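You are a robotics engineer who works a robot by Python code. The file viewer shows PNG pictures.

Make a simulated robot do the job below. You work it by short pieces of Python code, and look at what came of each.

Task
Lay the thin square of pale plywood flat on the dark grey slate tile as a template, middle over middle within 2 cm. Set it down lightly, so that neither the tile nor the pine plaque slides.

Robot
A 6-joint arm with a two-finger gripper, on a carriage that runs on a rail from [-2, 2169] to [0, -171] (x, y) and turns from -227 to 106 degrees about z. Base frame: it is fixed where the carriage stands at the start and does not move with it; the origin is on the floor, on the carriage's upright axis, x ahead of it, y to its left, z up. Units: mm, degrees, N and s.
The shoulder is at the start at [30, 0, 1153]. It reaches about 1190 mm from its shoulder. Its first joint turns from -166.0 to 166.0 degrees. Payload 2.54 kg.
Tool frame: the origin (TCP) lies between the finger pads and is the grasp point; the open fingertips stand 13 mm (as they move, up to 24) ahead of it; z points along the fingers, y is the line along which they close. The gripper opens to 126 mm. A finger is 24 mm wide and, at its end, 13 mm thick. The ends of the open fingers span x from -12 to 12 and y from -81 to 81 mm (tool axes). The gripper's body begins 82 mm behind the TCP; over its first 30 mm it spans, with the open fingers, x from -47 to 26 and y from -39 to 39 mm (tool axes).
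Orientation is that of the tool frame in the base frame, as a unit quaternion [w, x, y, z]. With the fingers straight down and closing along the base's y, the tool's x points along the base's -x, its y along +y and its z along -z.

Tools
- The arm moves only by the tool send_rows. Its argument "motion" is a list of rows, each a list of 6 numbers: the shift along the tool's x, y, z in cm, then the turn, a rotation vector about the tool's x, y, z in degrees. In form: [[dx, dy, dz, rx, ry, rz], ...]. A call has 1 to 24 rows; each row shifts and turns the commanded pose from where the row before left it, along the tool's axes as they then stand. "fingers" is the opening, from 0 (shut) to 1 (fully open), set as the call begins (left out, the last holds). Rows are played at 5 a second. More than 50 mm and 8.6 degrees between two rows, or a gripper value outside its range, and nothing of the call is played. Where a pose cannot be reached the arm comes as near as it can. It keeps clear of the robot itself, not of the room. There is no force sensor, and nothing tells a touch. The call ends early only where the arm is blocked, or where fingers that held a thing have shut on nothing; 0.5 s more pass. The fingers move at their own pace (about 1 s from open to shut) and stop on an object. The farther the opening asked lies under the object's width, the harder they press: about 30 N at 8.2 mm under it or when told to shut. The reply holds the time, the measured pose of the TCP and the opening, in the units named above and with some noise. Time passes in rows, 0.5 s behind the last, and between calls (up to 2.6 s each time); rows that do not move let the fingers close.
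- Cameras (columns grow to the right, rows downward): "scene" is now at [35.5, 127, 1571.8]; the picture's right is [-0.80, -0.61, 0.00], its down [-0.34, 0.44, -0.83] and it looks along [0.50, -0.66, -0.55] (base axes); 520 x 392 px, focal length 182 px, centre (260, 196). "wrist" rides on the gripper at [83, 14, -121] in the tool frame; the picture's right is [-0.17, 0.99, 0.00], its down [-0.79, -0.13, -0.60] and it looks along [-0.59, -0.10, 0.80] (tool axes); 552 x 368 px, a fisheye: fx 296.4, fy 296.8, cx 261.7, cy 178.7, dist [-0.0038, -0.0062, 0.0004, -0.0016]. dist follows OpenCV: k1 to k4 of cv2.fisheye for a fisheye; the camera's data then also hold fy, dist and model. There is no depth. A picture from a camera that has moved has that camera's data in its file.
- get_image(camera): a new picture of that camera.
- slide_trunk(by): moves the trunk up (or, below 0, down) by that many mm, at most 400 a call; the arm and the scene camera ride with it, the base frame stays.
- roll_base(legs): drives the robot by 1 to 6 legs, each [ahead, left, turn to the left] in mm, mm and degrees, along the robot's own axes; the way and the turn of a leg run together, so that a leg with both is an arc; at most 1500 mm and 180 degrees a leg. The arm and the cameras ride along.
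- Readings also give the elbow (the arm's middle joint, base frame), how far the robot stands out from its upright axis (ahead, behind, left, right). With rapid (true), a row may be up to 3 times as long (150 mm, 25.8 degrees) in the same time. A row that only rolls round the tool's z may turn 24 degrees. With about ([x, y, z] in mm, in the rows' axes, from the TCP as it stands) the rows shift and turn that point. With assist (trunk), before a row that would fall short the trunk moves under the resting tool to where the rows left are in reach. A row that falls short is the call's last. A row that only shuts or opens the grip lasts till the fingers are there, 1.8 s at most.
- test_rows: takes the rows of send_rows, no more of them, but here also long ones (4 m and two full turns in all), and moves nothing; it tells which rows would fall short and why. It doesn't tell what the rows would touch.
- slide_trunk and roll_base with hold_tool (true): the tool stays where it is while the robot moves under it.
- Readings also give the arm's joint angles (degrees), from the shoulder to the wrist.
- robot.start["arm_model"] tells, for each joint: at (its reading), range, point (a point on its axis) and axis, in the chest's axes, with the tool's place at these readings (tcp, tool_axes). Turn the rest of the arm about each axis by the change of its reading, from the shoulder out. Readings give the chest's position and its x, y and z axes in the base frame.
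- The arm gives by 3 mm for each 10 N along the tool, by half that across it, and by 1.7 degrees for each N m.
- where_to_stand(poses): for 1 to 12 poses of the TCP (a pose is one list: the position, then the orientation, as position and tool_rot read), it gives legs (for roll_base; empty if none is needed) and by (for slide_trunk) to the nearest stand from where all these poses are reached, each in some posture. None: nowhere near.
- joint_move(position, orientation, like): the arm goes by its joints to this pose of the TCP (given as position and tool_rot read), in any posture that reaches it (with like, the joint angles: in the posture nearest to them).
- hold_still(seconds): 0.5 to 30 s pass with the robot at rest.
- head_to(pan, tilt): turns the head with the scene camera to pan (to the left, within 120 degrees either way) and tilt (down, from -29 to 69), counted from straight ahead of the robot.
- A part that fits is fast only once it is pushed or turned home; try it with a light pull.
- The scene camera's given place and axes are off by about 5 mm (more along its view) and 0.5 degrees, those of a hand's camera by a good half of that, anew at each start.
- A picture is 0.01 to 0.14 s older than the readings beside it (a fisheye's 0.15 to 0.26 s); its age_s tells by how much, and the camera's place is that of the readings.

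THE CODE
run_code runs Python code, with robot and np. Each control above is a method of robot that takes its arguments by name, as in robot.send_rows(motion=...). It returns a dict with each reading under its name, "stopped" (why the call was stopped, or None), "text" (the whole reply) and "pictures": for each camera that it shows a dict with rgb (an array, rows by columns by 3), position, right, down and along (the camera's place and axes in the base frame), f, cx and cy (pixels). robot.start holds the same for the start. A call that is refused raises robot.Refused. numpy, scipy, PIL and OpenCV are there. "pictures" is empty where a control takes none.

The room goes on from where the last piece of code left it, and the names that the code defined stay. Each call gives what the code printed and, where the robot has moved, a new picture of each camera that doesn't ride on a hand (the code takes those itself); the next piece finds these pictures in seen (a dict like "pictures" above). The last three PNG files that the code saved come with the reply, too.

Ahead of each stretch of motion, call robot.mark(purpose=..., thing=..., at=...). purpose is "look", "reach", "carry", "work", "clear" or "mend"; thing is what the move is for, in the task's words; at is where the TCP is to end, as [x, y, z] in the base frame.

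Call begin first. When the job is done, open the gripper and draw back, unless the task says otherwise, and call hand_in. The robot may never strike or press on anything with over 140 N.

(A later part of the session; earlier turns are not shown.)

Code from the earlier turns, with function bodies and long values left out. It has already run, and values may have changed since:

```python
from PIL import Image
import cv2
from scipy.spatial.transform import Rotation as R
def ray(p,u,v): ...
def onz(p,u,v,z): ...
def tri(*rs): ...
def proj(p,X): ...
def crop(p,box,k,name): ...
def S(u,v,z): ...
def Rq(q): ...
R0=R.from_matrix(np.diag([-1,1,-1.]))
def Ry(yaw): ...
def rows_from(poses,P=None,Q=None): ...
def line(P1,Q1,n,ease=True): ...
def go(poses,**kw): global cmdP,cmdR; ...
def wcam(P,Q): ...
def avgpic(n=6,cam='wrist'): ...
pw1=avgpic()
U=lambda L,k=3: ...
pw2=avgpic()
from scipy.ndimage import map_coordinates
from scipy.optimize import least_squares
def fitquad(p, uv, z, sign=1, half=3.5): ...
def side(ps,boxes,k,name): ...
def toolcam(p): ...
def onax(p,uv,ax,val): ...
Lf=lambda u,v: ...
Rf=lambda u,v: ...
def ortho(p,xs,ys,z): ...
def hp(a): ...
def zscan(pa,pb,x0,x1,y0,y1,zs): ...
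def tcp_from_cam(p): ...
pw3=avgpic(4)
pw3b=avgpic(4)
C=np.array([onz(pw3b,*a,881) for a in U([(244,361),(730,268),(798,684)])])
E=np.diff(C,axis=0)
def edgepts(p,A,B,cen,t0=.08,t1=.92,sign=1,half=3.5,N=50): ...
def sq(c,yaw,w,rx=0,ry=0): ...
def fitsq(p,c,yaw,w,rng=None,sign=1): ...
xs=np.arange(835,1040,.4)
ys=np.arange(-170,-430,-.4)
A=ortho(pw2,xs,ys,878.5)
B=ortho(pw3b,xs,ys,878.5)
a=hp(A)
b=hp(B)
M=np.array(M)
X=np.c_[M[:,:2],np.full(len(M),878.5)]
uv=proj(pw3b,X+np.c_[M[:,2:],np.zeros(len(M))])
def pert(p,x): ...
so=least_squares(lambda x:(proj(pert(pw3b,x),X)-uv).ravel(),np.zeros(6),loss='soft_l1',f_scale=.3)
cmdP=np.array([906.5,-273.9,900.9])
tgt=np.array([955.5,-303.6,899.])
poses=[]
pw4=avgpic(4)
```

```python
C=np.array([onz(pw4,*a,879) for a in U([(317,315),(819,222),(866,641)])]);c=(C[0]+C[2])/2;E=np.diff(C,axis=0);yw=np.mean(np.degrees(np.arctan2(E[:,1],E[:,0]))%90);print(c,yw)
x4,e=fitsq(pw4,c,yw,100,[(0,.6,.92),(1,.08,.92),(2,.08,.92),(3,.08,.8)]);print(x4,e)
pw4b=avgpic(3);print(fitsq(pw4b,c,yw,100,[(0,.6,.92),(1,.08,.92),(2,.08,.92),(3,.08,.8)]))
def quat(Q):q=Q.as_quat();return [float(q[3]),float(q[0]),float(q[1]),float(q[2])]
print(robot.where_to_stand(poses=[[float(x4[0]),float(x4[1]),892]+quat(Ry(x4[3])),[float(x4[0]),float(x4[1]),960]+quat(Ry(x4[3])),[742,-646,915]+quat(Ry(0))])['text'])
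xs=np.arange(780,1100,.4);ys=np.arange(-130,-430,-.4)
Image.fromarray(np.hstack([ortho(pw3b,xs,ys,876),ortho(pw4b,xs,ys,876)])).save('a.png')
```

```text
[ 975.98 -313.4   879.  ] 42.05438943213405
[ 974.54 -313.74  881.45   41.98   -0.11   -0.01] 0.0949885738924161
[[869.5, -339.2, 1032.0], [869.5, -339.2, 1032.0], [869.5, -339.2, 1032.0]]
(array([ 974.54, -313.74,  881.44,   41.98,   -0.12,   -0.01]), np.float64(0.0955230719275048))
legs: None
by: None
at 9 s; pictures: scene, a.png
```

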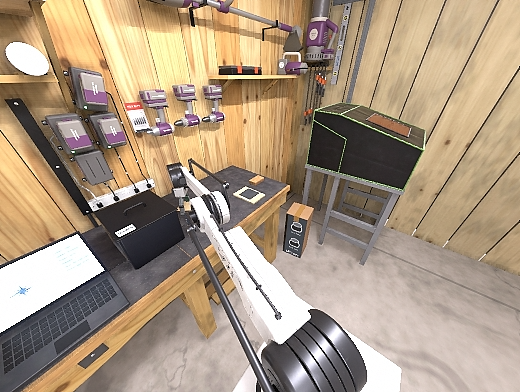

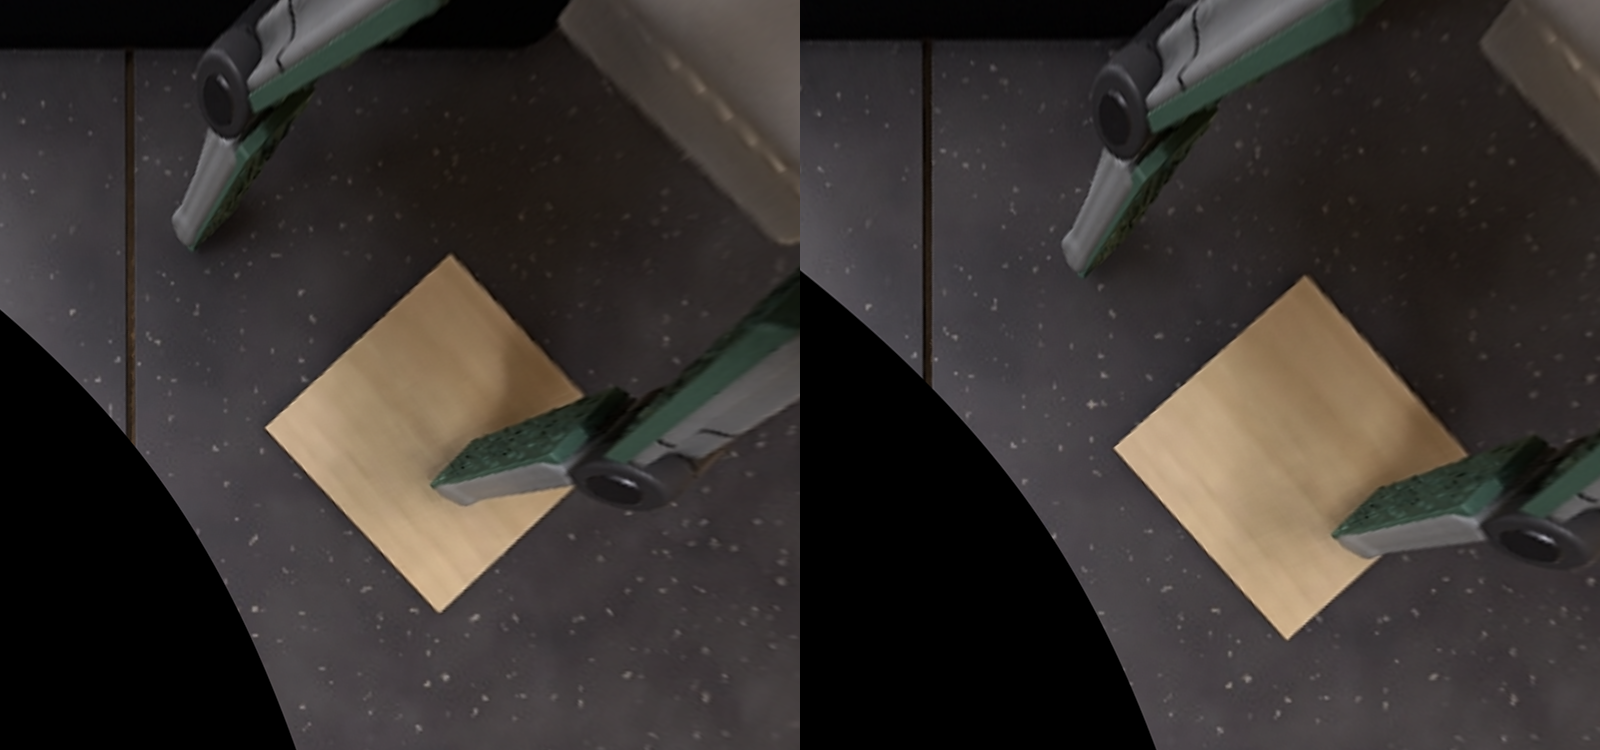

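```python
robot.mark(purpose='mend',thing='thin square of pale plywood',at=[940,-292,911])
r5=robot.roll_base(legs=[[0,-169,0]],hold_tool=True);print(r5['text'])
pw5=avgpic(4);print(tcp_from_cam(pw5))
x5,e=fitsq(pw5,x4[:3],x4[3],100,[(0,.6,.92),(1,.08,.92),(2,.08,.92),(3,.08,.8)]);print(x5,e)
crop(pw5,(0,0,552,368),3,'a.png')
```

```text
time: 13.1
position: [940.1, -288.4, 911.8]
tool_rot: [0.004, -0.376, 0.927, -0.003]
finger_gap: 112.6
joint angles: [7.7, 72.7, 0.0, 109.6, -0.1, 89.6, -51.7]
elbow: [452.6, -222.2, 1287.9]
trunk travel left (down, up): [-373.0, 117.0]
robot x, y, heading: [1.8, -165.7, 0.1]
stands out: [999.0, 238.0, 2566.0, 238.0]
chest position: [0.1, -166.1, 1152.5]
chest axes: [[1.0, 0.0015, 0.0], [-0.0015, 1.0, 0.0001], [0.0, -0.0001, 1.0]]
head pan, tilt: [-52.8, 33.7]
[[870.7, -337.9, 1032.2], [870.7, -337.9, 1032.2], [870.7, -337.9, 1032.2], [870.7, -337.9, 1032.2]]
(array([ 940.95, -290.58,  911.57]), array([-0.48, -0.17, 44.17]))
[ 975.97 -315.49  882.18   42.05   -0.03   -0.05] 0.0979632048940214
at 13 s; pictures: scene, a.png
```

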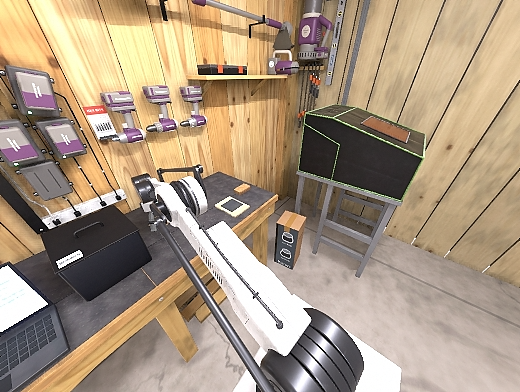

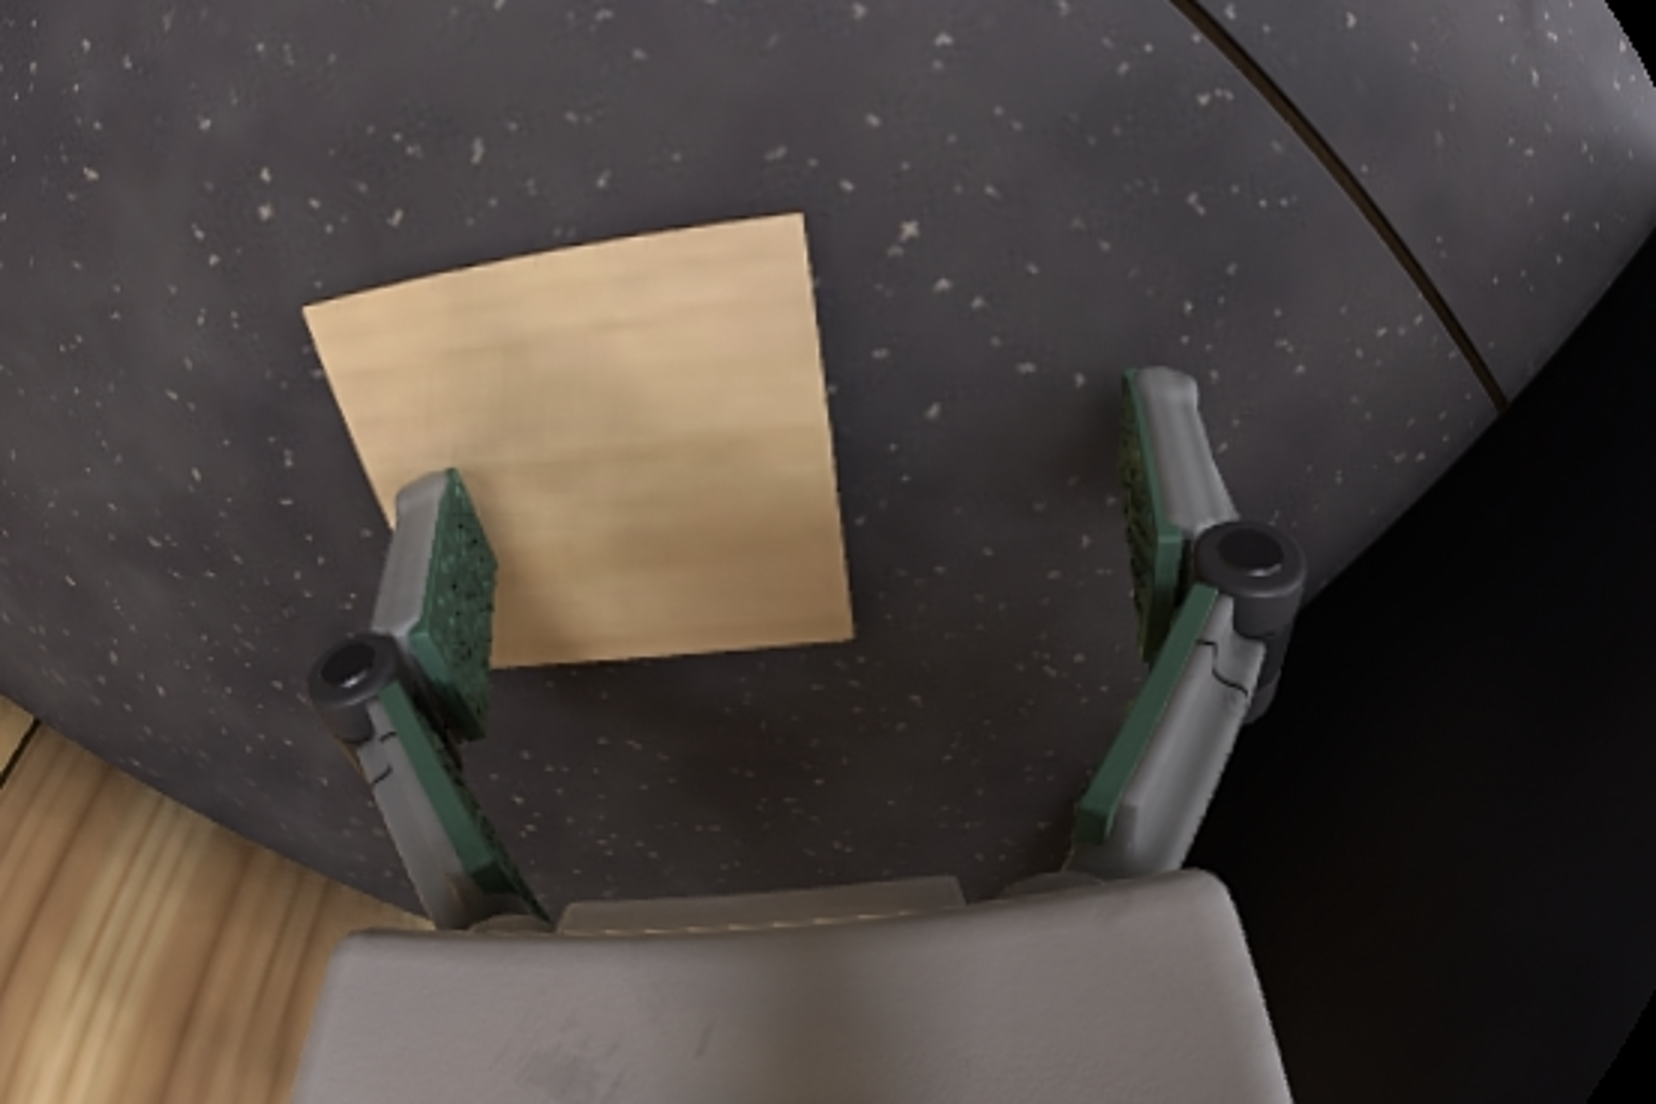

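```python
cmdP=np.array([940.5,-289.7,911.6]);cmdR=R.from_euler('xyz',[-.47,-.15,44.15],degrees=True)*R0
u=np.array([np.cos(np.radians(42.05)),np.sin(np.radians(42.05)),0])
for off in(4,8,12,16):
    g=np.array([975.5,-314.8,0])-off*u
    print(off,g,robot.test_rows(motion=rows_from([(g+[0,0,910],Ry(42.05)),(g+[0,0,890],Ry(42.05)),(g+[0,0,940],Ry(42.05)),(np.array([735,-646,913.]),Ry(0))]))['text'])
```

```text
4 [ 972.53 -317.48    0.  ] every row is in reach
8 [ 969.56 -320.16    0.  ] every row is in reach
12 [ 966.59 -322.84    0.  ] every row is in reach
16 [ 963.62 -325.52    0.  ] every row is in reach
at 13 s; pictures: scene
```

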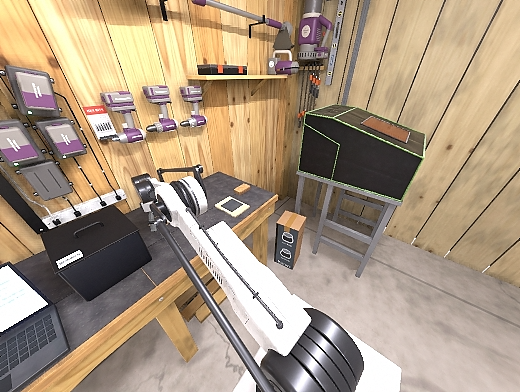

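```python
tgt=np.array([966.6,-322.8,900.5]);poses=[]
for t,z in((.2,912),(.55,912),(.88,910),(1,905),(1,900.5)):
    q=cmdP+(tgt-cmdP)*t;q[2]=z
    poses.append((q,cmdR*R.from_rotvec((cmdR.inv()*Ry(42.05)).as_rotvec()*t)))
robot.mark(purpose='reach',thing='thin square of pale plywood',at=tgt.tolist())
r6=go(poses)
pw6=avgpic(4);print(tcp_from_cam(pw6))
rg=[(0,.7,.92),(1,.08,.92),(2,.08,.4),(3,.1,.85)]
x6,e=fitsq(pw6,x5[:3],x5[3],100,rg);print(x6,e)
def rel(p,x):
    t,a=tcp_from_cam(p);Q=R.from_euler('xyz',a,degrees=True)
    return (Q*R0).inv().apply(x[:3]-t),(Q.inv()*R.from_euler('xyz',[x[4],x[5],x[3]],degrees=True)).as_euler('xyz',degrees=True)
print(rel(pw6,x6))
crop(pw6,(0,0,552,368),3,'a.png')
```

```text
time: 14.5
position: [963.9, -321.5, 903.0]
tool_rot: [0.002, -0.358, 0.934, 0.0]
finger_gap: 112.4
joint angles: [9.5, 81.0, 0.0, 101.9, 0.0, 89.8, -51.5]
elbow: [467.9, -240.5, 1223.0]
joints allow a turn about the tool's z of: [220.0, -120.0]
trunk travel left (down, up): [-373.0, 117.0]
robot x, y, heading: [1.8, -165.6, 0.1]
stands out: [1021.0, 237.0, 2566.0, 237.0]
chest position: [-0.0, -165.9, 1152.5]
chest axes: [[1.0, 0.0015, 0.0001], [-0.0015, 1.0, 0.0], [-0.0001, 0.0, 1.0]]
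head pan, tilt: [-52.8, 33.7]
cmd [ 966.6 -322.8  900.5] stopped None
[[892.1, -367.6, 1023.0], [892.1, -367.6, 1023.0], [892.1, -367.6, 1023.0], [892.1, -367.6, 1023.0]]
(array([ 963.43, -322.39,  902.19]), array([-0.09, -0.12, 42.04]))
[ 973.78 -314.14  880.61   41.96   -0.     -0.12] 0.1053775037816585
(array([-13.16,  -0.78,  21.61]), array([ 0.09,  0.  , -0.07]))
at 15 s; pictures: scene, a.png
```

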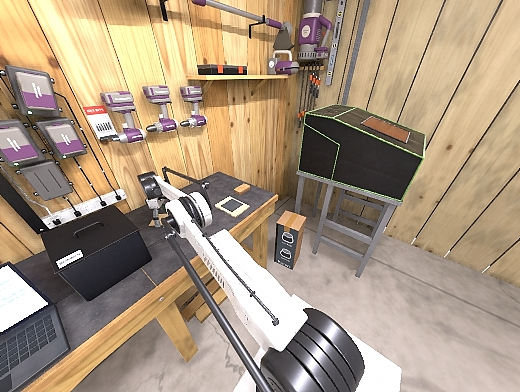

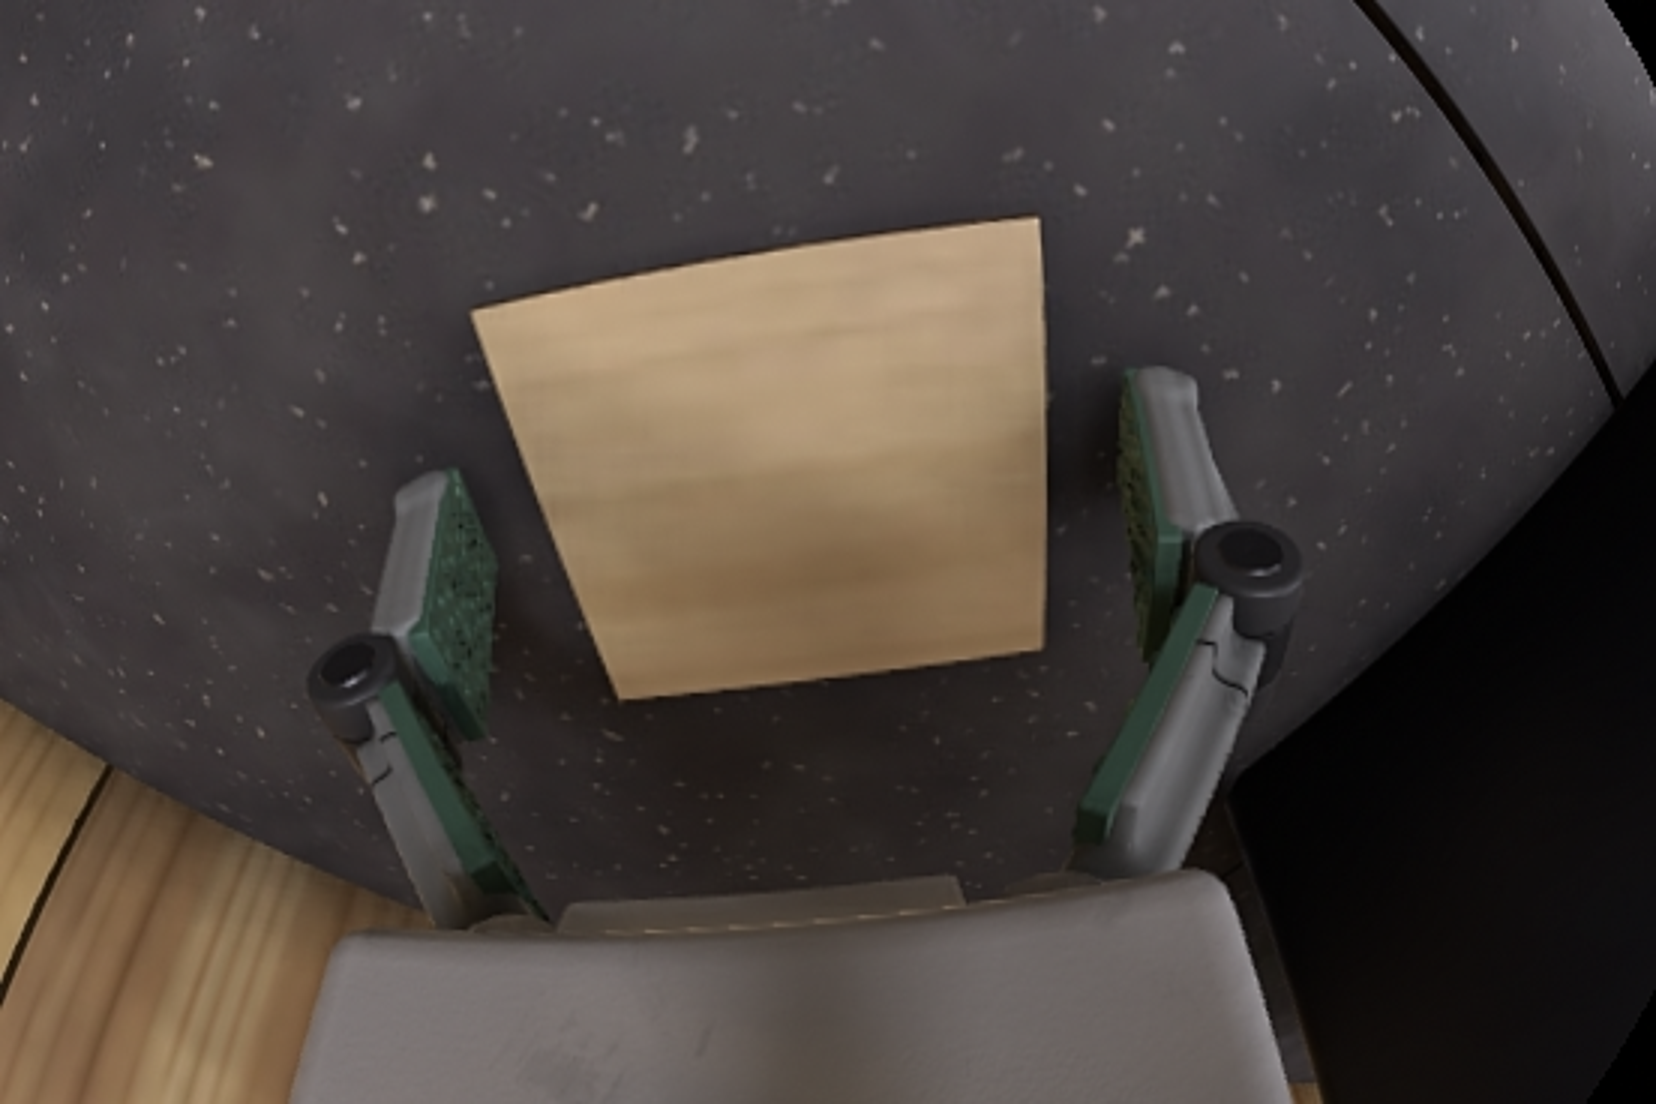

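```python
def anchor(p,x,x0):
    T=R.from_euler('xyz',[x0[4],x0[5],x0[3]],degrees=True)*R.from_euler('xyz',[x[4],x[5],x[3]],degrees=True).inv()
    c=dict(p);c['position']=x0[:3]+T.apply(p['position']-x[:3])
    for k in('right','down','along'):c[k]=T.apply(p[k])
    return c
x6,e=fitsq(pw6,x6[:3],x6[3],100);print(rel(pw6,x6))
a5=anchor(pw5,x5,x6)
for b in((870,900,-350,-280),(900,935,-400,-365),(880,915,-280,-255)):print(b,x6[2],zscan(a5,pw6,*b,np.arange(870,884,.1)))
robot.mark(purpose='reach',thing='thin square of pale plywood',at=[964.5,-322.5,895])
r7=robot.send_rows(motion=[[-.05,-.08,.45,0,0,0],[0,-.04,.3,0,0,0]],fingers=108/126);print(r7['text'])
pw7=avgpic(4);print(tcp_from_cam(pw7))
rg=[(0,.05,.3),(0,.8,.95),(1,.08,.92),(2,.05,.2),(2,.75,.95),(3,.1,.9)]
x7,e=fitsq(pw7,x6[:3],x6[3],100,rg);print(x7,e,rel(pw7,x7))
crop(pw7,(0,0,552,368),3,'a.png')
```

```text
(array([-13.14,  -0.8 ,  21.57]), array([ 0.12,  0.02, -0.07]))
(870, 900, -350, -280) 880.6549376819653 (np.float64(878.4000000000019), np.float64(0.8395235552613423))
(900, 935, -400, -365) 880.6549376819653 (np.float64(877.0000000000016), np.float64(-0.14419581238431492))
(880, 915, -280, -255) 880.6549376819653 (np.float64(877.1000000000016), np.float64(0.24171401520503738))
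time: 15.3
position: [966.6, -323.2, 897.3]
tool_rot: [0.001, -0.358, 0.934, 0.001]
finger_gap: 107.1
joint angles: [9.6, 82.7, 0.0, 100.8, 0.1, 90.0, -51.5]
elbow: [468.3, -237.7, 1209.6]
joints allow a turn about the tool's z of: [220.0, -120.0]
trunk travel left (down, up): [-373.0, 117.0]
robot x, y, heading: [1.8, -165.6, 0.1]
stands out: [1021.0, 238.0, 2566.0, 238.0]
chest position: [0.1, -166.5, 1153.4]
chest axes: [[1.0, 0.0017, 0.0006], [-0.0017, 1.0, -0.0002], [-0.0006, 0.0002, 1.0]]
head pan, tilt: [-52.8, 33.7]
[[895.9, -368.6, 1018.0], [895.9, -368.6, 1018.0], [895.9, -368.6, 1018.0], [895.9, -368.6, 1018.0]]
(array([ 966.89, -323.69,  896.88]), array([-0.12,  0.1 , 42.09]))
[ 975.57 -314.72  882.09   42.03    0.01    0.13] 0.09777095005405771 (array([-12.48,   0.87,  14.77]), array([ 0.14,  0.02, -0.06]))
at 15 s; pictures: scene, a.png
```

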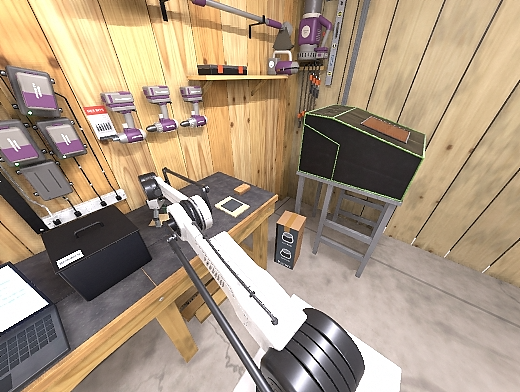

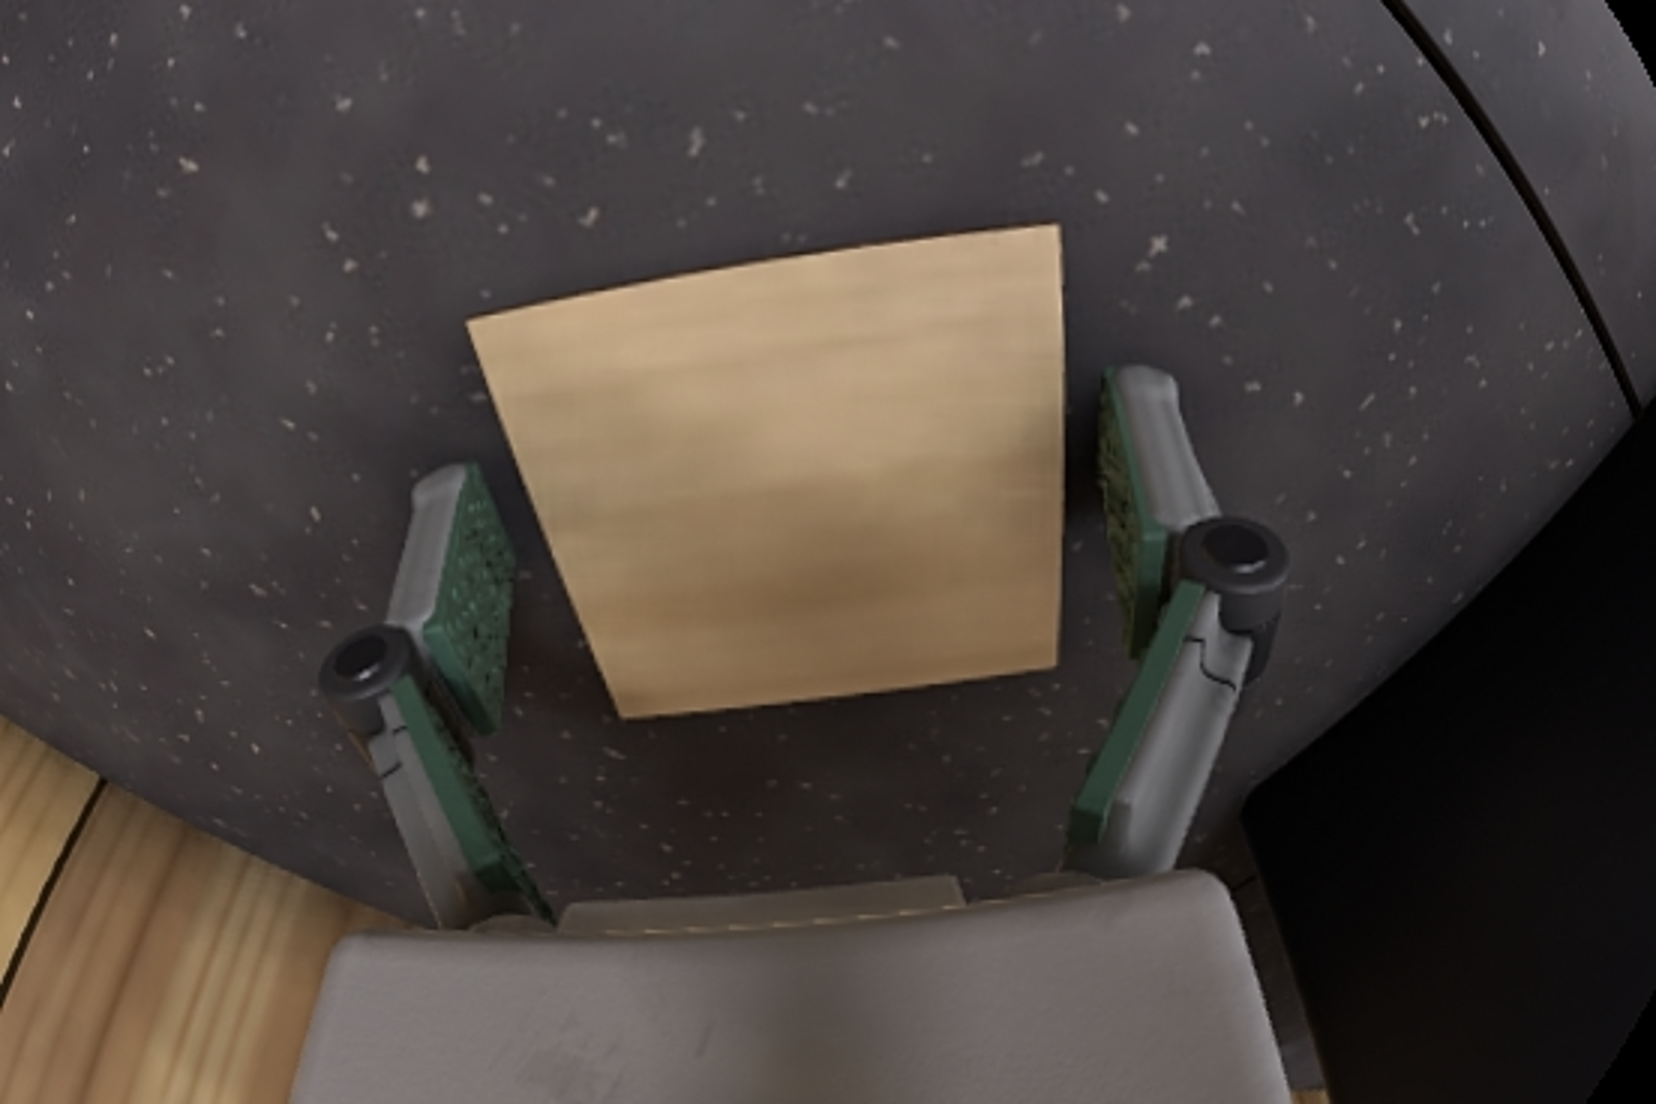

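```python
r8=robot.send_rows(motion=[[0,0,0,0,0,0]],fingers=89/126);print(r8['text'])
pw8=avgpic(4);print(tcp_from_cam(pw8))
rg=[(0,.03,.15),(0,.8,.95),(1,.08,.92),(2,.05,.2),(3,.1,.9)]
x8,e=fitsq(pw8,x7[:3],x7[3],100,rg);print(x8,e,rel(pw8,x8))
crop(pw8,(90,50,450,290),4,'a.png')
```

```text
time: 16.7
position: [965.9, -323.7, 900.3]
tool_rot: [0.001, -0.358, 0.934, 0.0]
finger_gap: 93.4
joint angles: [9.6, 82.8, 0.0, 100.3, 0.0, 90.0, -51.5]
elbow: [464.3, -240.8, 1209.0]
joints allow a turn about the tool's z of: [220.0, -120.0]
trunk travel left (down, up): [-373.0, 117.0]
robot x, y, heading: [1.8, -165.6, 0.1]
stands out: [1017.0, 238.0, 2566.0, 238.0]
chest position: [-0.1, -166.6, 1153.3]
chest axes: [[1.0, 0.0015, 0.0008], [-0.0015, 1.0, -0.0001], [-0.0008, 0.0001, 1.0]]
head pan, tilt: [-52.8, 33.7]
[[897.0, -369.3, 1019.7], [897.0, -369.3, 1019.7], [897.0, -369.3, 1019.7], [897.0, -369.3, 1019.7]]
(array([ 968.02, -324.25,  898.65]), array([-0.05,  0.04, 42.05]))
[ 977.35 -315.53  881.55   41.94   -0.02   -0.03] 0.09339329120907845 (array([-12.78,   0.24,  17.09]), array([ 0.04, -0.07, -0.11]))
at 17 s; pictures: scene, a.png
```

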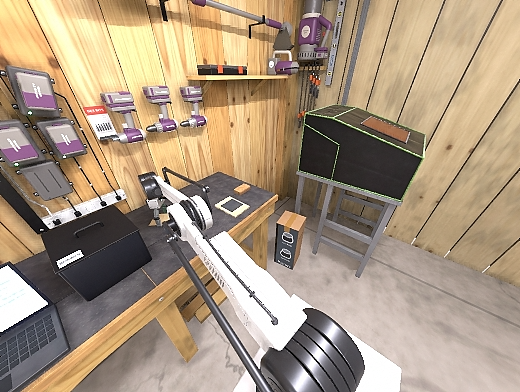

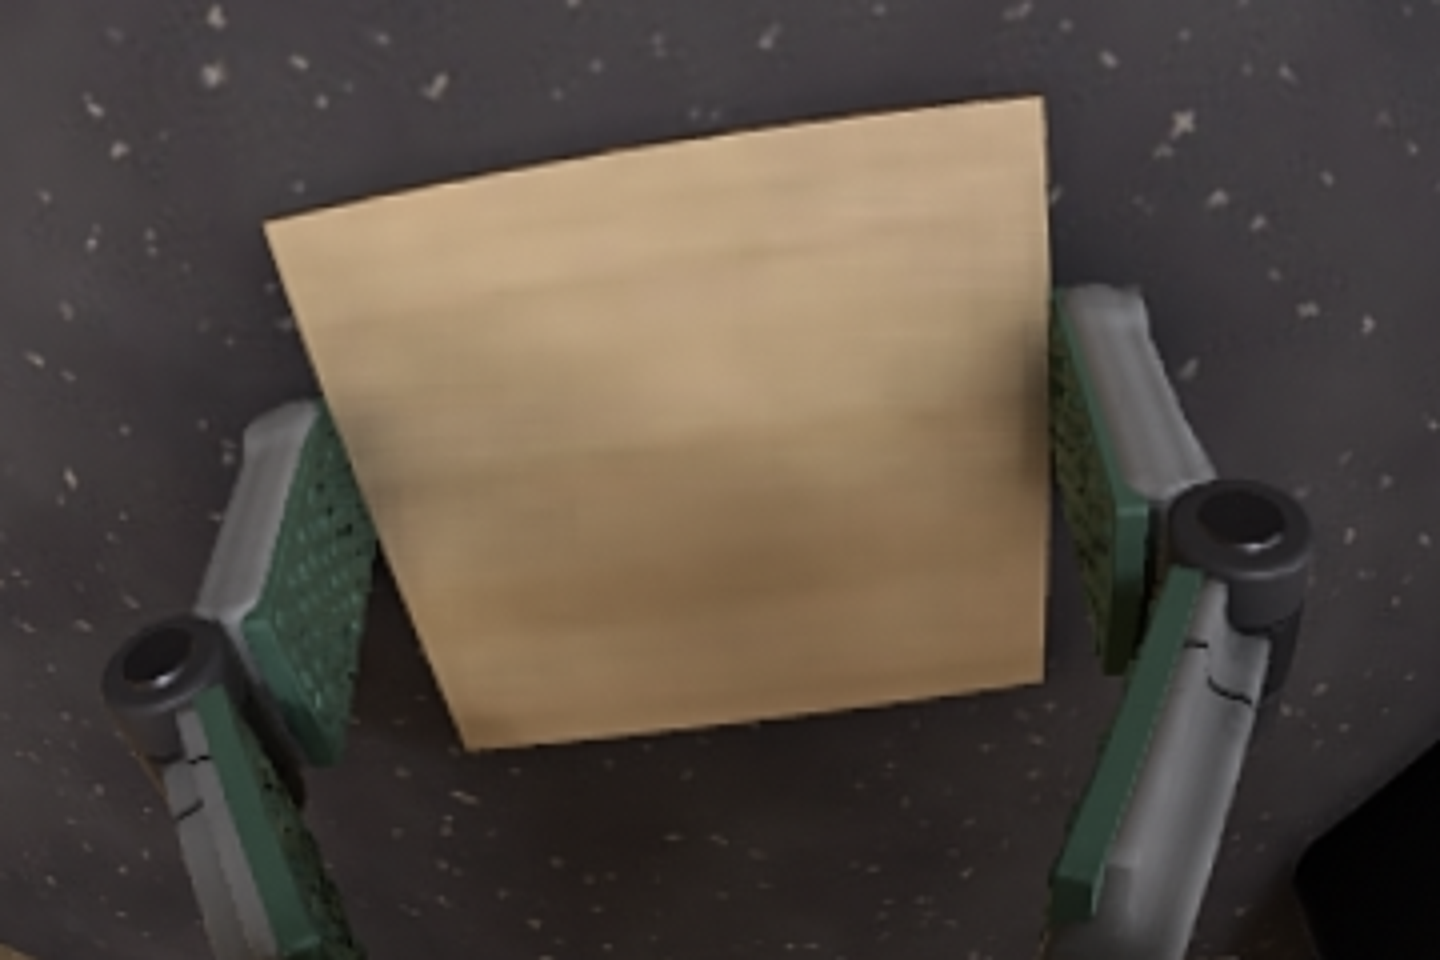

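```python
cmdP=np.array([966.8,-323.8,896.5]);cmdR=Ry(42.05)
robot.mark(purpose='carry',thing='thin square of pale plywood',at=[729,-645,965])
r9=go([(cmdP+d,cmdR) for d in(np.array([0,0,5.]),np.array([-2,0,16.]),np.array([-9,-5,34.]))])
pw9=avgpic(3);t9,a9=tcp_from_cam(pw9)
def guess(p):
    t,a=tcp_from_cam(p);return t+(R.from_euler('xyz',a,degrees=True)*R0).apply([-12.8,.2,17.1]),a[2]
held=False
try:
    x9,e=fitsq(pw9,*guess(pw9),100,rg);rl=rel(pw9,x9);print(x9,e,rl)
    held=e<.3 and np.linalg.norm(rl[0]-[-12.8,.2,17.1])<1.2 and abs(rl[1]).max()<2
except Exception as ex:print(ex)
print('held',held)
crop(pw9,(0,0,552,368),2,'a.png')
if held:
    poses=line([729,-645,965],Ry(0),14)
    z0=cmdP[2]
    for i,(q,_) in enumerate(poses):q[2]=z0+(965-z0)*(1-(1-(i+1)/14)**3)
    r10=go(poses);pw10=avgpic(4);print(tcp_from_cam(pw10));crop(pw10,(0,0,552,368),3,'b.png')
```

```text
time: 17.8
position: [957.4, -324.7, 928.2]
tool_rot: [0.002, -0.358, 0.934, 0.0]
finger_gap: 93.4
joint angles: [9.8, 77.7, 0.0, 101.9, 0.0, 89.9, -51.7]
elbow: [464.9, -239.3, 1247.9]
joints allow a turn about the tool's z of: [220.0, -120.0]
trunk travel left (down, up): [-373.0, 117.0]
robot x, y, heading: [1.8, -165.6, 0.1]
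stands out: [1008.0, 238.0, 2566.0, 238.0]
chest position: [0.1, -165.8, 1153.6]
chest axes: [[1.0, 0.0015, 0.0], [-0.0015, 1.0, -0.0001], [0.0, 0.0001, 1.0]]
head pan, tilt: [-52.8, 33.7]
cmd [ 957.8 -328.8  930.5] stopped None
[[887.3, -370.7, 1047.8], [887.3, -370.7, 1047.8], [887.3, -370.7, 1047.8]]
[ 968.09 -317.08  910.     41.94   -0.15   -0.22] 0.08548715691637974 (array([-12.67,   0.27,  17.01]), array([ 0.06, -0.12, -0.07]))
held True
time: 21.1
position: [727.6, -642.8, 960.4]
tool_rot: [0.001, 0.0, 1.0, 0.001]
finger_gap: 93.4
joint angles: [34.5, 58.2, 0.0, 117.9, 0.2, 90.1, -34.3]
elbow: [341.7, -380.4, 1388.7]
joints allow a turn about the tool's z of: [200.0, -130.0]
trunk travel left (down, up): [-373.0, 117.0]
robot x, y, heading: [1.8, -165.6, 0.1]
stands out: [779.0, 238.0, 2566.0, 543.0]
chest position: [0.1, -165.8, 1153.6]
chest axes: [[1.0, 0.0016, 0.0], [-0.0016, 1.0, -0.0001], [0.0, 0.0001, 1.0]]
head pan, tilt: [-52.8, 33.7]
cmd [ 729. -645.  965.] stopped None
[[645.8, -628.4, 1079.7], [645.8, -628.4, 1079.7], [645.8, -628.4, 1079.7], [645.8, -628.4, 1079.7]]
(array([ 728.7 , -642.11,  958.6 ]), array([0.12, 0.05, 0.03]))
at 21 s; pictures: scene, a.png, b.png
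```

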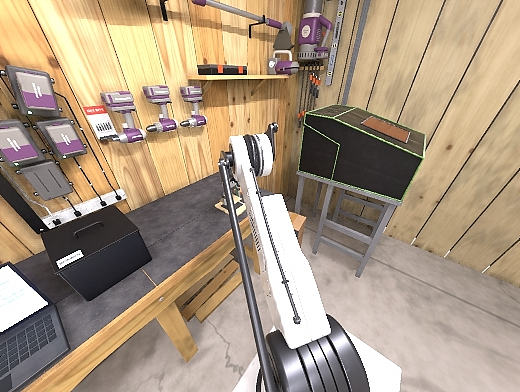

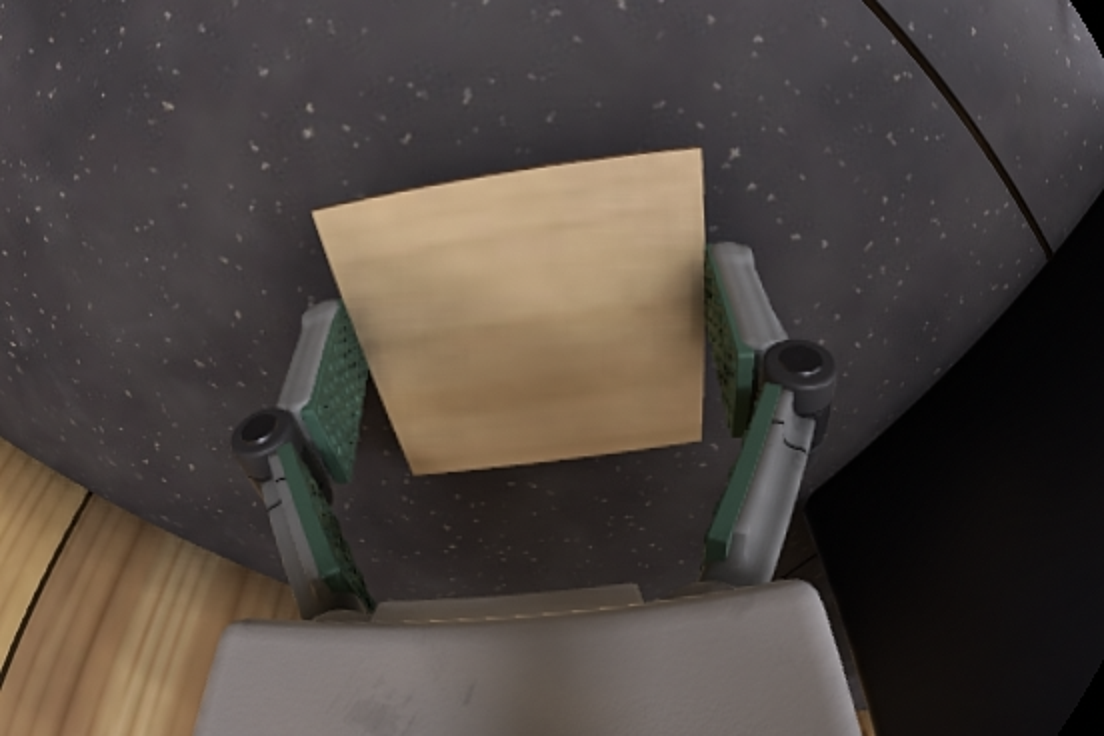

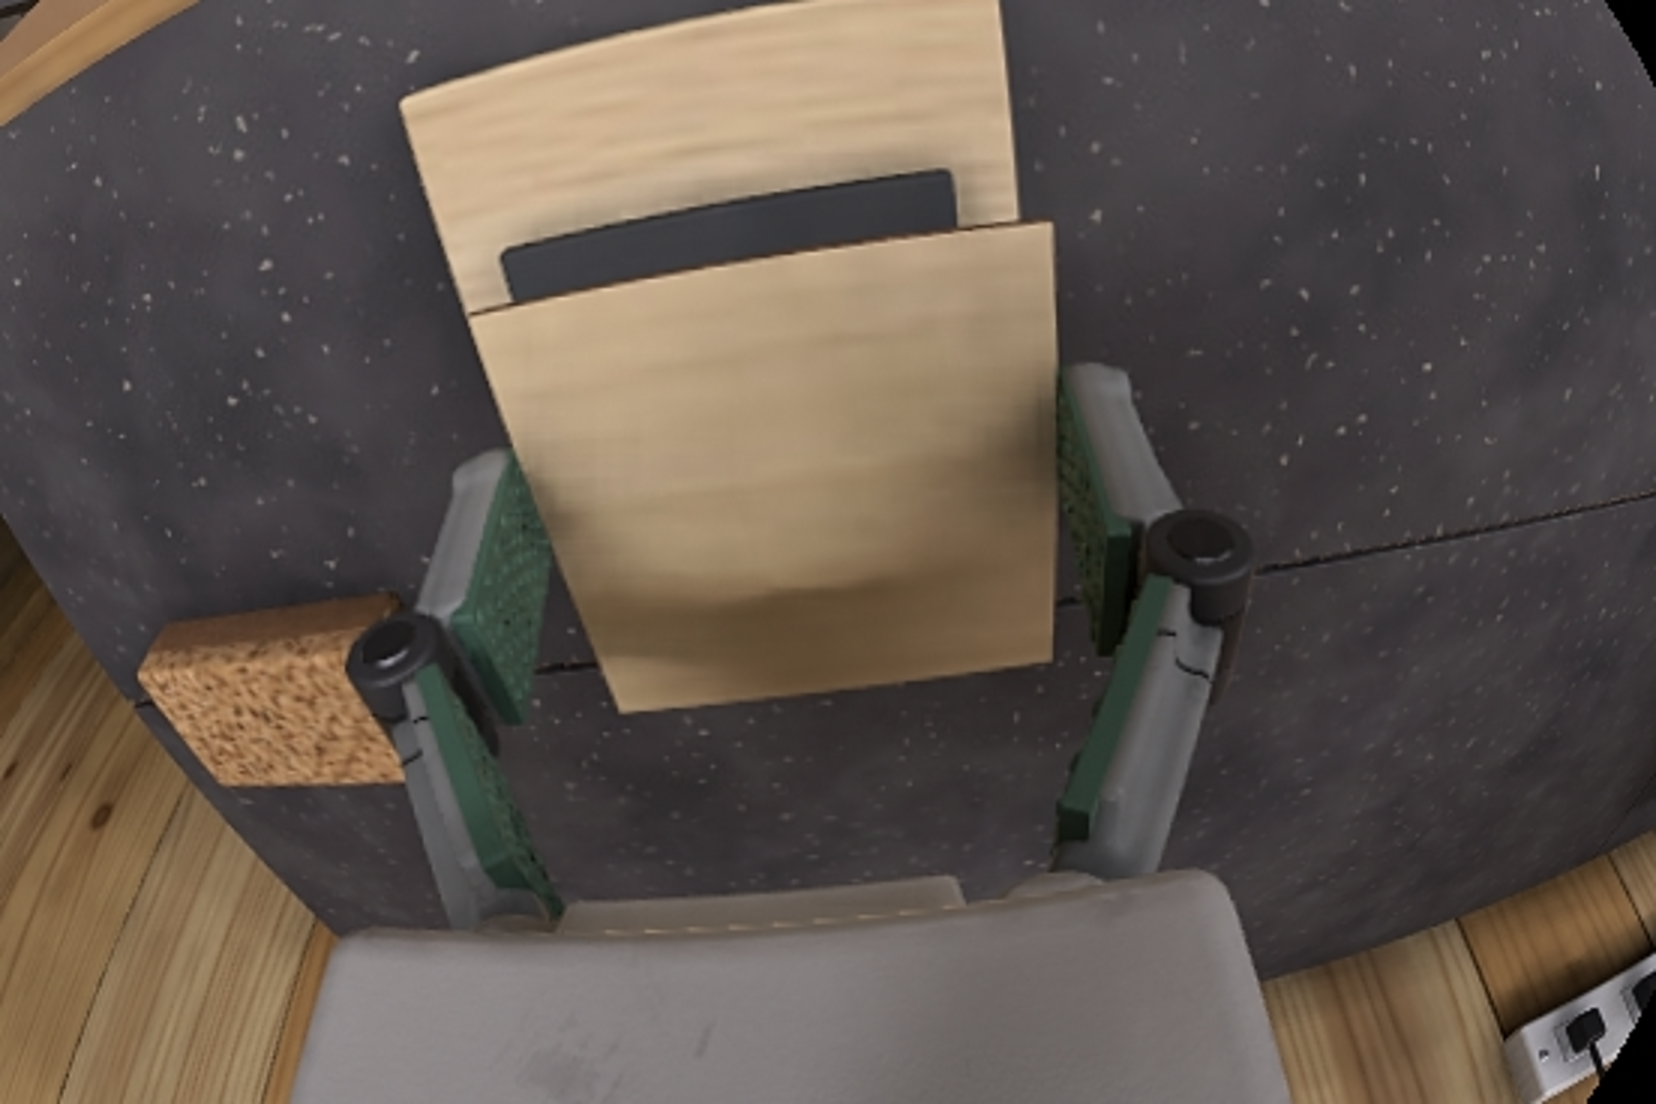

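```python
def register(pa,pb,x0,x1,y0,y1,z,res=.5,sr=20,thr=.7):
    xs=np.arange(x0,x1,res);ys=np.arange(y0,y1,res)
    a=hp(ortho(pa,xs,ys,z));b=hp(ortho(pb,xs,ys,z));M=[]
    for i in range(sr,a.shape[0]-60-sr,25):
      for j in range(sr,a.shape[1]-60-sr,25):
        t=a[i:i+60,j:j+60]
        if t.std()>4 or t.std()<.3:continue
        m=cv2.matchTemplate(b[i-sr:i+60+sr,j-sr:j+60+sr],t,cv2.TM_CCOEFF_NORMED);_,v,_,l=cv2.minMaxLoc(m)
        if v>thr and 0<l[0]<2*sr and 0<l[1]<2*sr:
            q=lambda a,b,c:.5*(a-c)/(a-2*b+c)
            M.append([xs[j+30],ys[i+30],(l[0]-sr+q(*m[l[1],l[0]-1:l[0]+2]))*res,(l[1]-sr+q(*m[l[1]-1:l[1]+2,l[0]]))*res])
    M=np.array(M);X=np.c_[M[:,:2],np.full(len(M),z)];uv=proj(pb,X+np.c_[M[:,2:],np.zeros(len(M))])
    so=least_squares(lambda x:(proj(pert(pb,x),X)-uv).ravel(),np.zeros(6),loss='cauchy',f_scale=.5)
    print('reg',len(M),so.x,np.median(abs(so.fun)));return pert(pb,so.x)
x1,_=fitsq(pw1,[908,-276,881],45.4,100)
q10=register(pw1,pw10,600,830,-800,-330,879.5)
q10=register(pw1,q10,600,830,-800,-330,879.5,sr=8)
V=lambda u,v:(u/8-.5,30+v/8-.5)
for nm,a,b in(('tileL',V(194,329),(500,251)),('tileR',V(648,382),(950,168)),('plaqueL',V(151,92),(399,102))):
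    print(nm,tri(ray(pw1,*a),ray(q10,*U([b])[0])),tri(ray(pw1,*a),ray(pw10,*U([b])[0]))[0])
for z in(892,895,898,901):
    A=np.array([onz(pw10,*a,z) for a in U([(500,251),(950,168)])]);B=np.array([onz(pw1,*a,z) for a in(V(194,329),V(648,382),V(662,930),V(247,835))])
    print(z,A.tolist(),np.linalg.norm(A[0]-A[1]),B.mean(0),np.linalg.norm(B-np.roll(B,1,0),axis=1))
rg2=[(0,.03,.15),(0,.8,.95),(2,.05,.2),(2,.85,.95),(3,.1,.9),(1,.94,.98)]
x10,e=fitsq(pw10,*guess(pw10),100,rg2);print(x10,e,rel(pw10,x10))
crop(pw10,(125,0,365,120),6,'a.png')
xs=np.arange(620,880,.4);ys=np.arange(-520,-780,-.4)
Image.fromarray(np.hstack([ortho(pw1,xs,ys,897),ortho(q10,xs,ys,897)])).save('b.png')
```

```text
reg 151 [-0.9   2.45 -0.87  0.04 -0.31  0.08] 0.07897368907486424
reg 164 [-0.03 -0.23 -1.46  0.21 -0.11  0.03] 0.11588230623962659
tileL (array([ 692.54, -694.89,  897.84]), [np.float64(0.46265573640695207), np.float64(0.462655736407085)]) [ 694.92 -701.34  891.05]
tileR (array([ 692.27, -598.19,  895.86]), [np.float64(0.3094135057434903), np.float64(0.30941350574333415)]) [ 693.56 -600.41  892.26]
plaqueL (array([ 654.2 , -710.28,  891.42]), [np.float64(0.044330377397482724), np.float64(0.04433037739746609)]) [ 654.99 -716.58  885.6 ]
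892 [[693.6666266226987, -701.248594409695, 892.0], [693.0653017443672, -600.5143013278349, 892.0]] 100.73608784497928 [ 744.97 -650.51  892.  ] [ 99.69  99.72 100.59  98.54]
895 [[692.9015766500397, -700.0842588570627, 895.0], [692.3098627180852, -600.9599970977683, 895.0]] 99.1260278368016 [ 743.19 -648.19  895.  ] [98.73 98.76 99.62 97.59]
898 [[692.1365266773806, -698.9199233044303, 898.0], [691.5544236918034, -601.4056928677016, 898.0]] 97.51596782862403 [ 741.42 -645.88  898.  ] [97.78 97.81 98.66 96.65]
901 [[691.3714767047217, -697.755587751798, 901.0], [690.7989846655216, -601.8513886376351, 901.0]] 95.90590782044636 [ 739.64 -643.56  901.  ] [96.82 96.85 97.7  95.7 ]
[ 741.39 -641.84  941.51   -0.06    0.18   -0.05] 0.15152932248214976 (array([-12.71,   0.22,  17.07]), array([ 0.07, -0.11, -0.09]))
at 21 s; pictures: a.png, b.png
```

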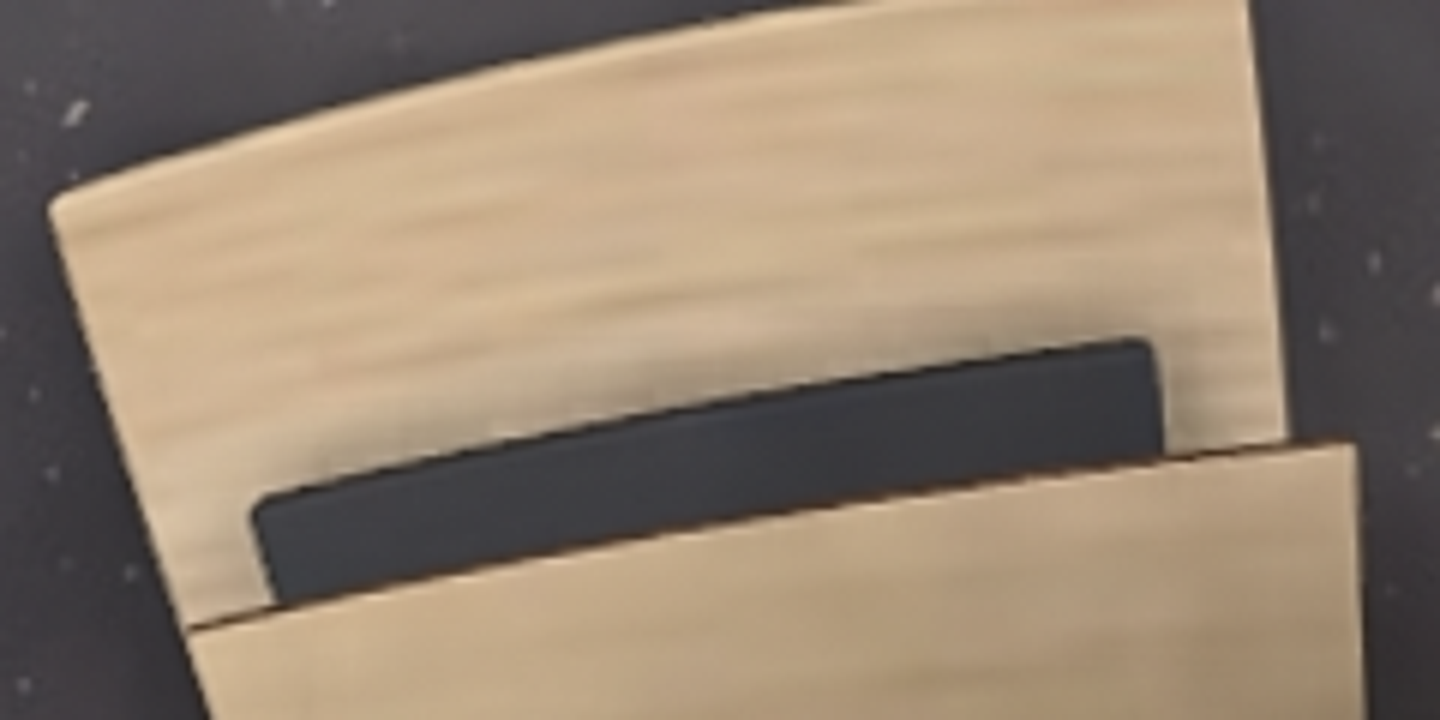

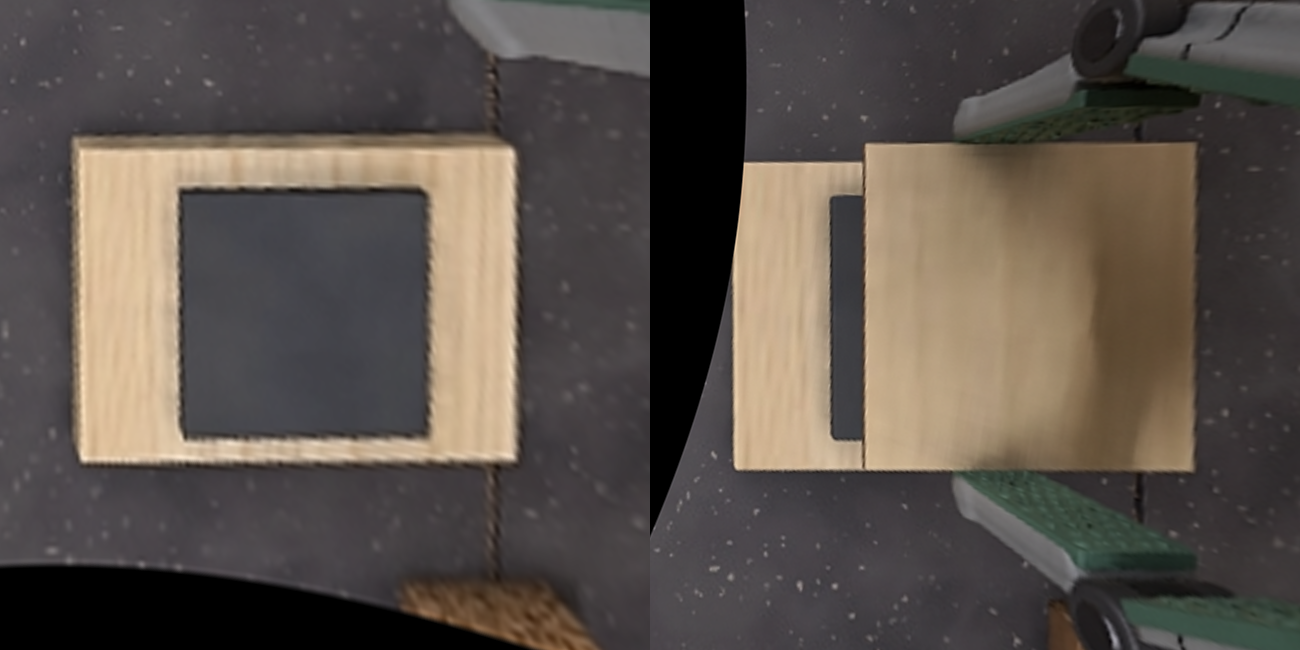

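```python
q=q10
for i in range(3):q=register(pw1,q,600,830,-850,-330,880.5,sr=6,thr=.75)
q10=q;print(q10['position']-pw10['position'])
def edge3d(pa,pb,A,B,cen,sign,ra,rb):
    ns=[]
    for p_,r_ in((pa,ra),(pb,rb)):
        D=edgepts(p_,np.array(A,float),np.array(B,float),np.array(cen,float),*r_,sign=sign,half=2.5);ns.append(D)
    n=np.linalg.svd(ns[0])[2][-1];t=((pa['position']-pb['position'])@n)/(ns[1]@n)
    return np.median(pb['position']+ns[1]*t[:,None],0)
cen=[741.5,-646.5,897]
print('tile left top',edge3d(pw1,q10,[693,-695,897],[791,-695,897],cen,-1,(.05,.6),(.03,.1)))
print('tile right (bottom in view 1)',edge3d(pw1,q10,[693,-597,895],[791,-597,895],cen,-1,(.05,.6),(.03,.1)))
print('plaque left top',edge3d(pw1,q10,[654,-710,892],[828,-709,892],cen,1,(.03,.2),(.03,.2)))
print('plaque right (bottom in view 1)',edge3d(pw1,q10,[654,-582,882],[828,-581,882],cen,1,(.03,.3),(.05,.2)))
t,a=tcp_from_cam(q10);print('tcp',t,a,'ply top',guess(q10))
for A,B,r_ in(([693,-695,897],[791,-695,897],(.03,.1)),([693,-598,897],[791,-598,897],(.03,.1)),([692.5,-695,897],[692.5,-598,897],(.1,.9))):
    D=edgepts(q10,np.array(A,float),np.array(B,float),np.array(cen),*r_,sign=-1,half=2.5);X=q10['position']+D*((897.5-q10['position'][2])/D[:,2])[:,None];print(X[:5].mean(0),X[-5:].mean(0))
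```

```text
reg 160 [-0.36  0.78  0.86 -0.07  0.02 -0.02] 0.09805782467793733
reg 160 [ 0.    0.    0.01 -0.    0.   -0.  ] 0.09002886846555924
reg 160 [-0.  0.  0. -0.  0. -0.] 0.08880521417363241
[-1.3   3.01 -1.45]
tile left top [ 699.52 -695.96  896.8 ]
tile right (bottom in view 1) [ 699.77 -596.72  893.53]
plaque left top [ 674.12 -710.34  891.3 ]
plaque right (bottom in view 1) [ 675.37 -581.24  884.22]
tcp [ 728.25 -638.62  957.68] [ 0.29 -0.34  0.11] ply top (array([ 741.15, -638.3 ,  940.66]), np.float64(0.11152260177686917))
[ 696.13 -695.65  897.5 ] [ 702.43 -695.7   897.5 ]
[ 696.08 -597.41  897.5 ] [ 702.37 -597.38  897.5 ]
[ 691.59 -681.93  897.5 ] [ 691.4 -610.9  897.5]
at 21 s; pictures: none, as the robot has not moved
```

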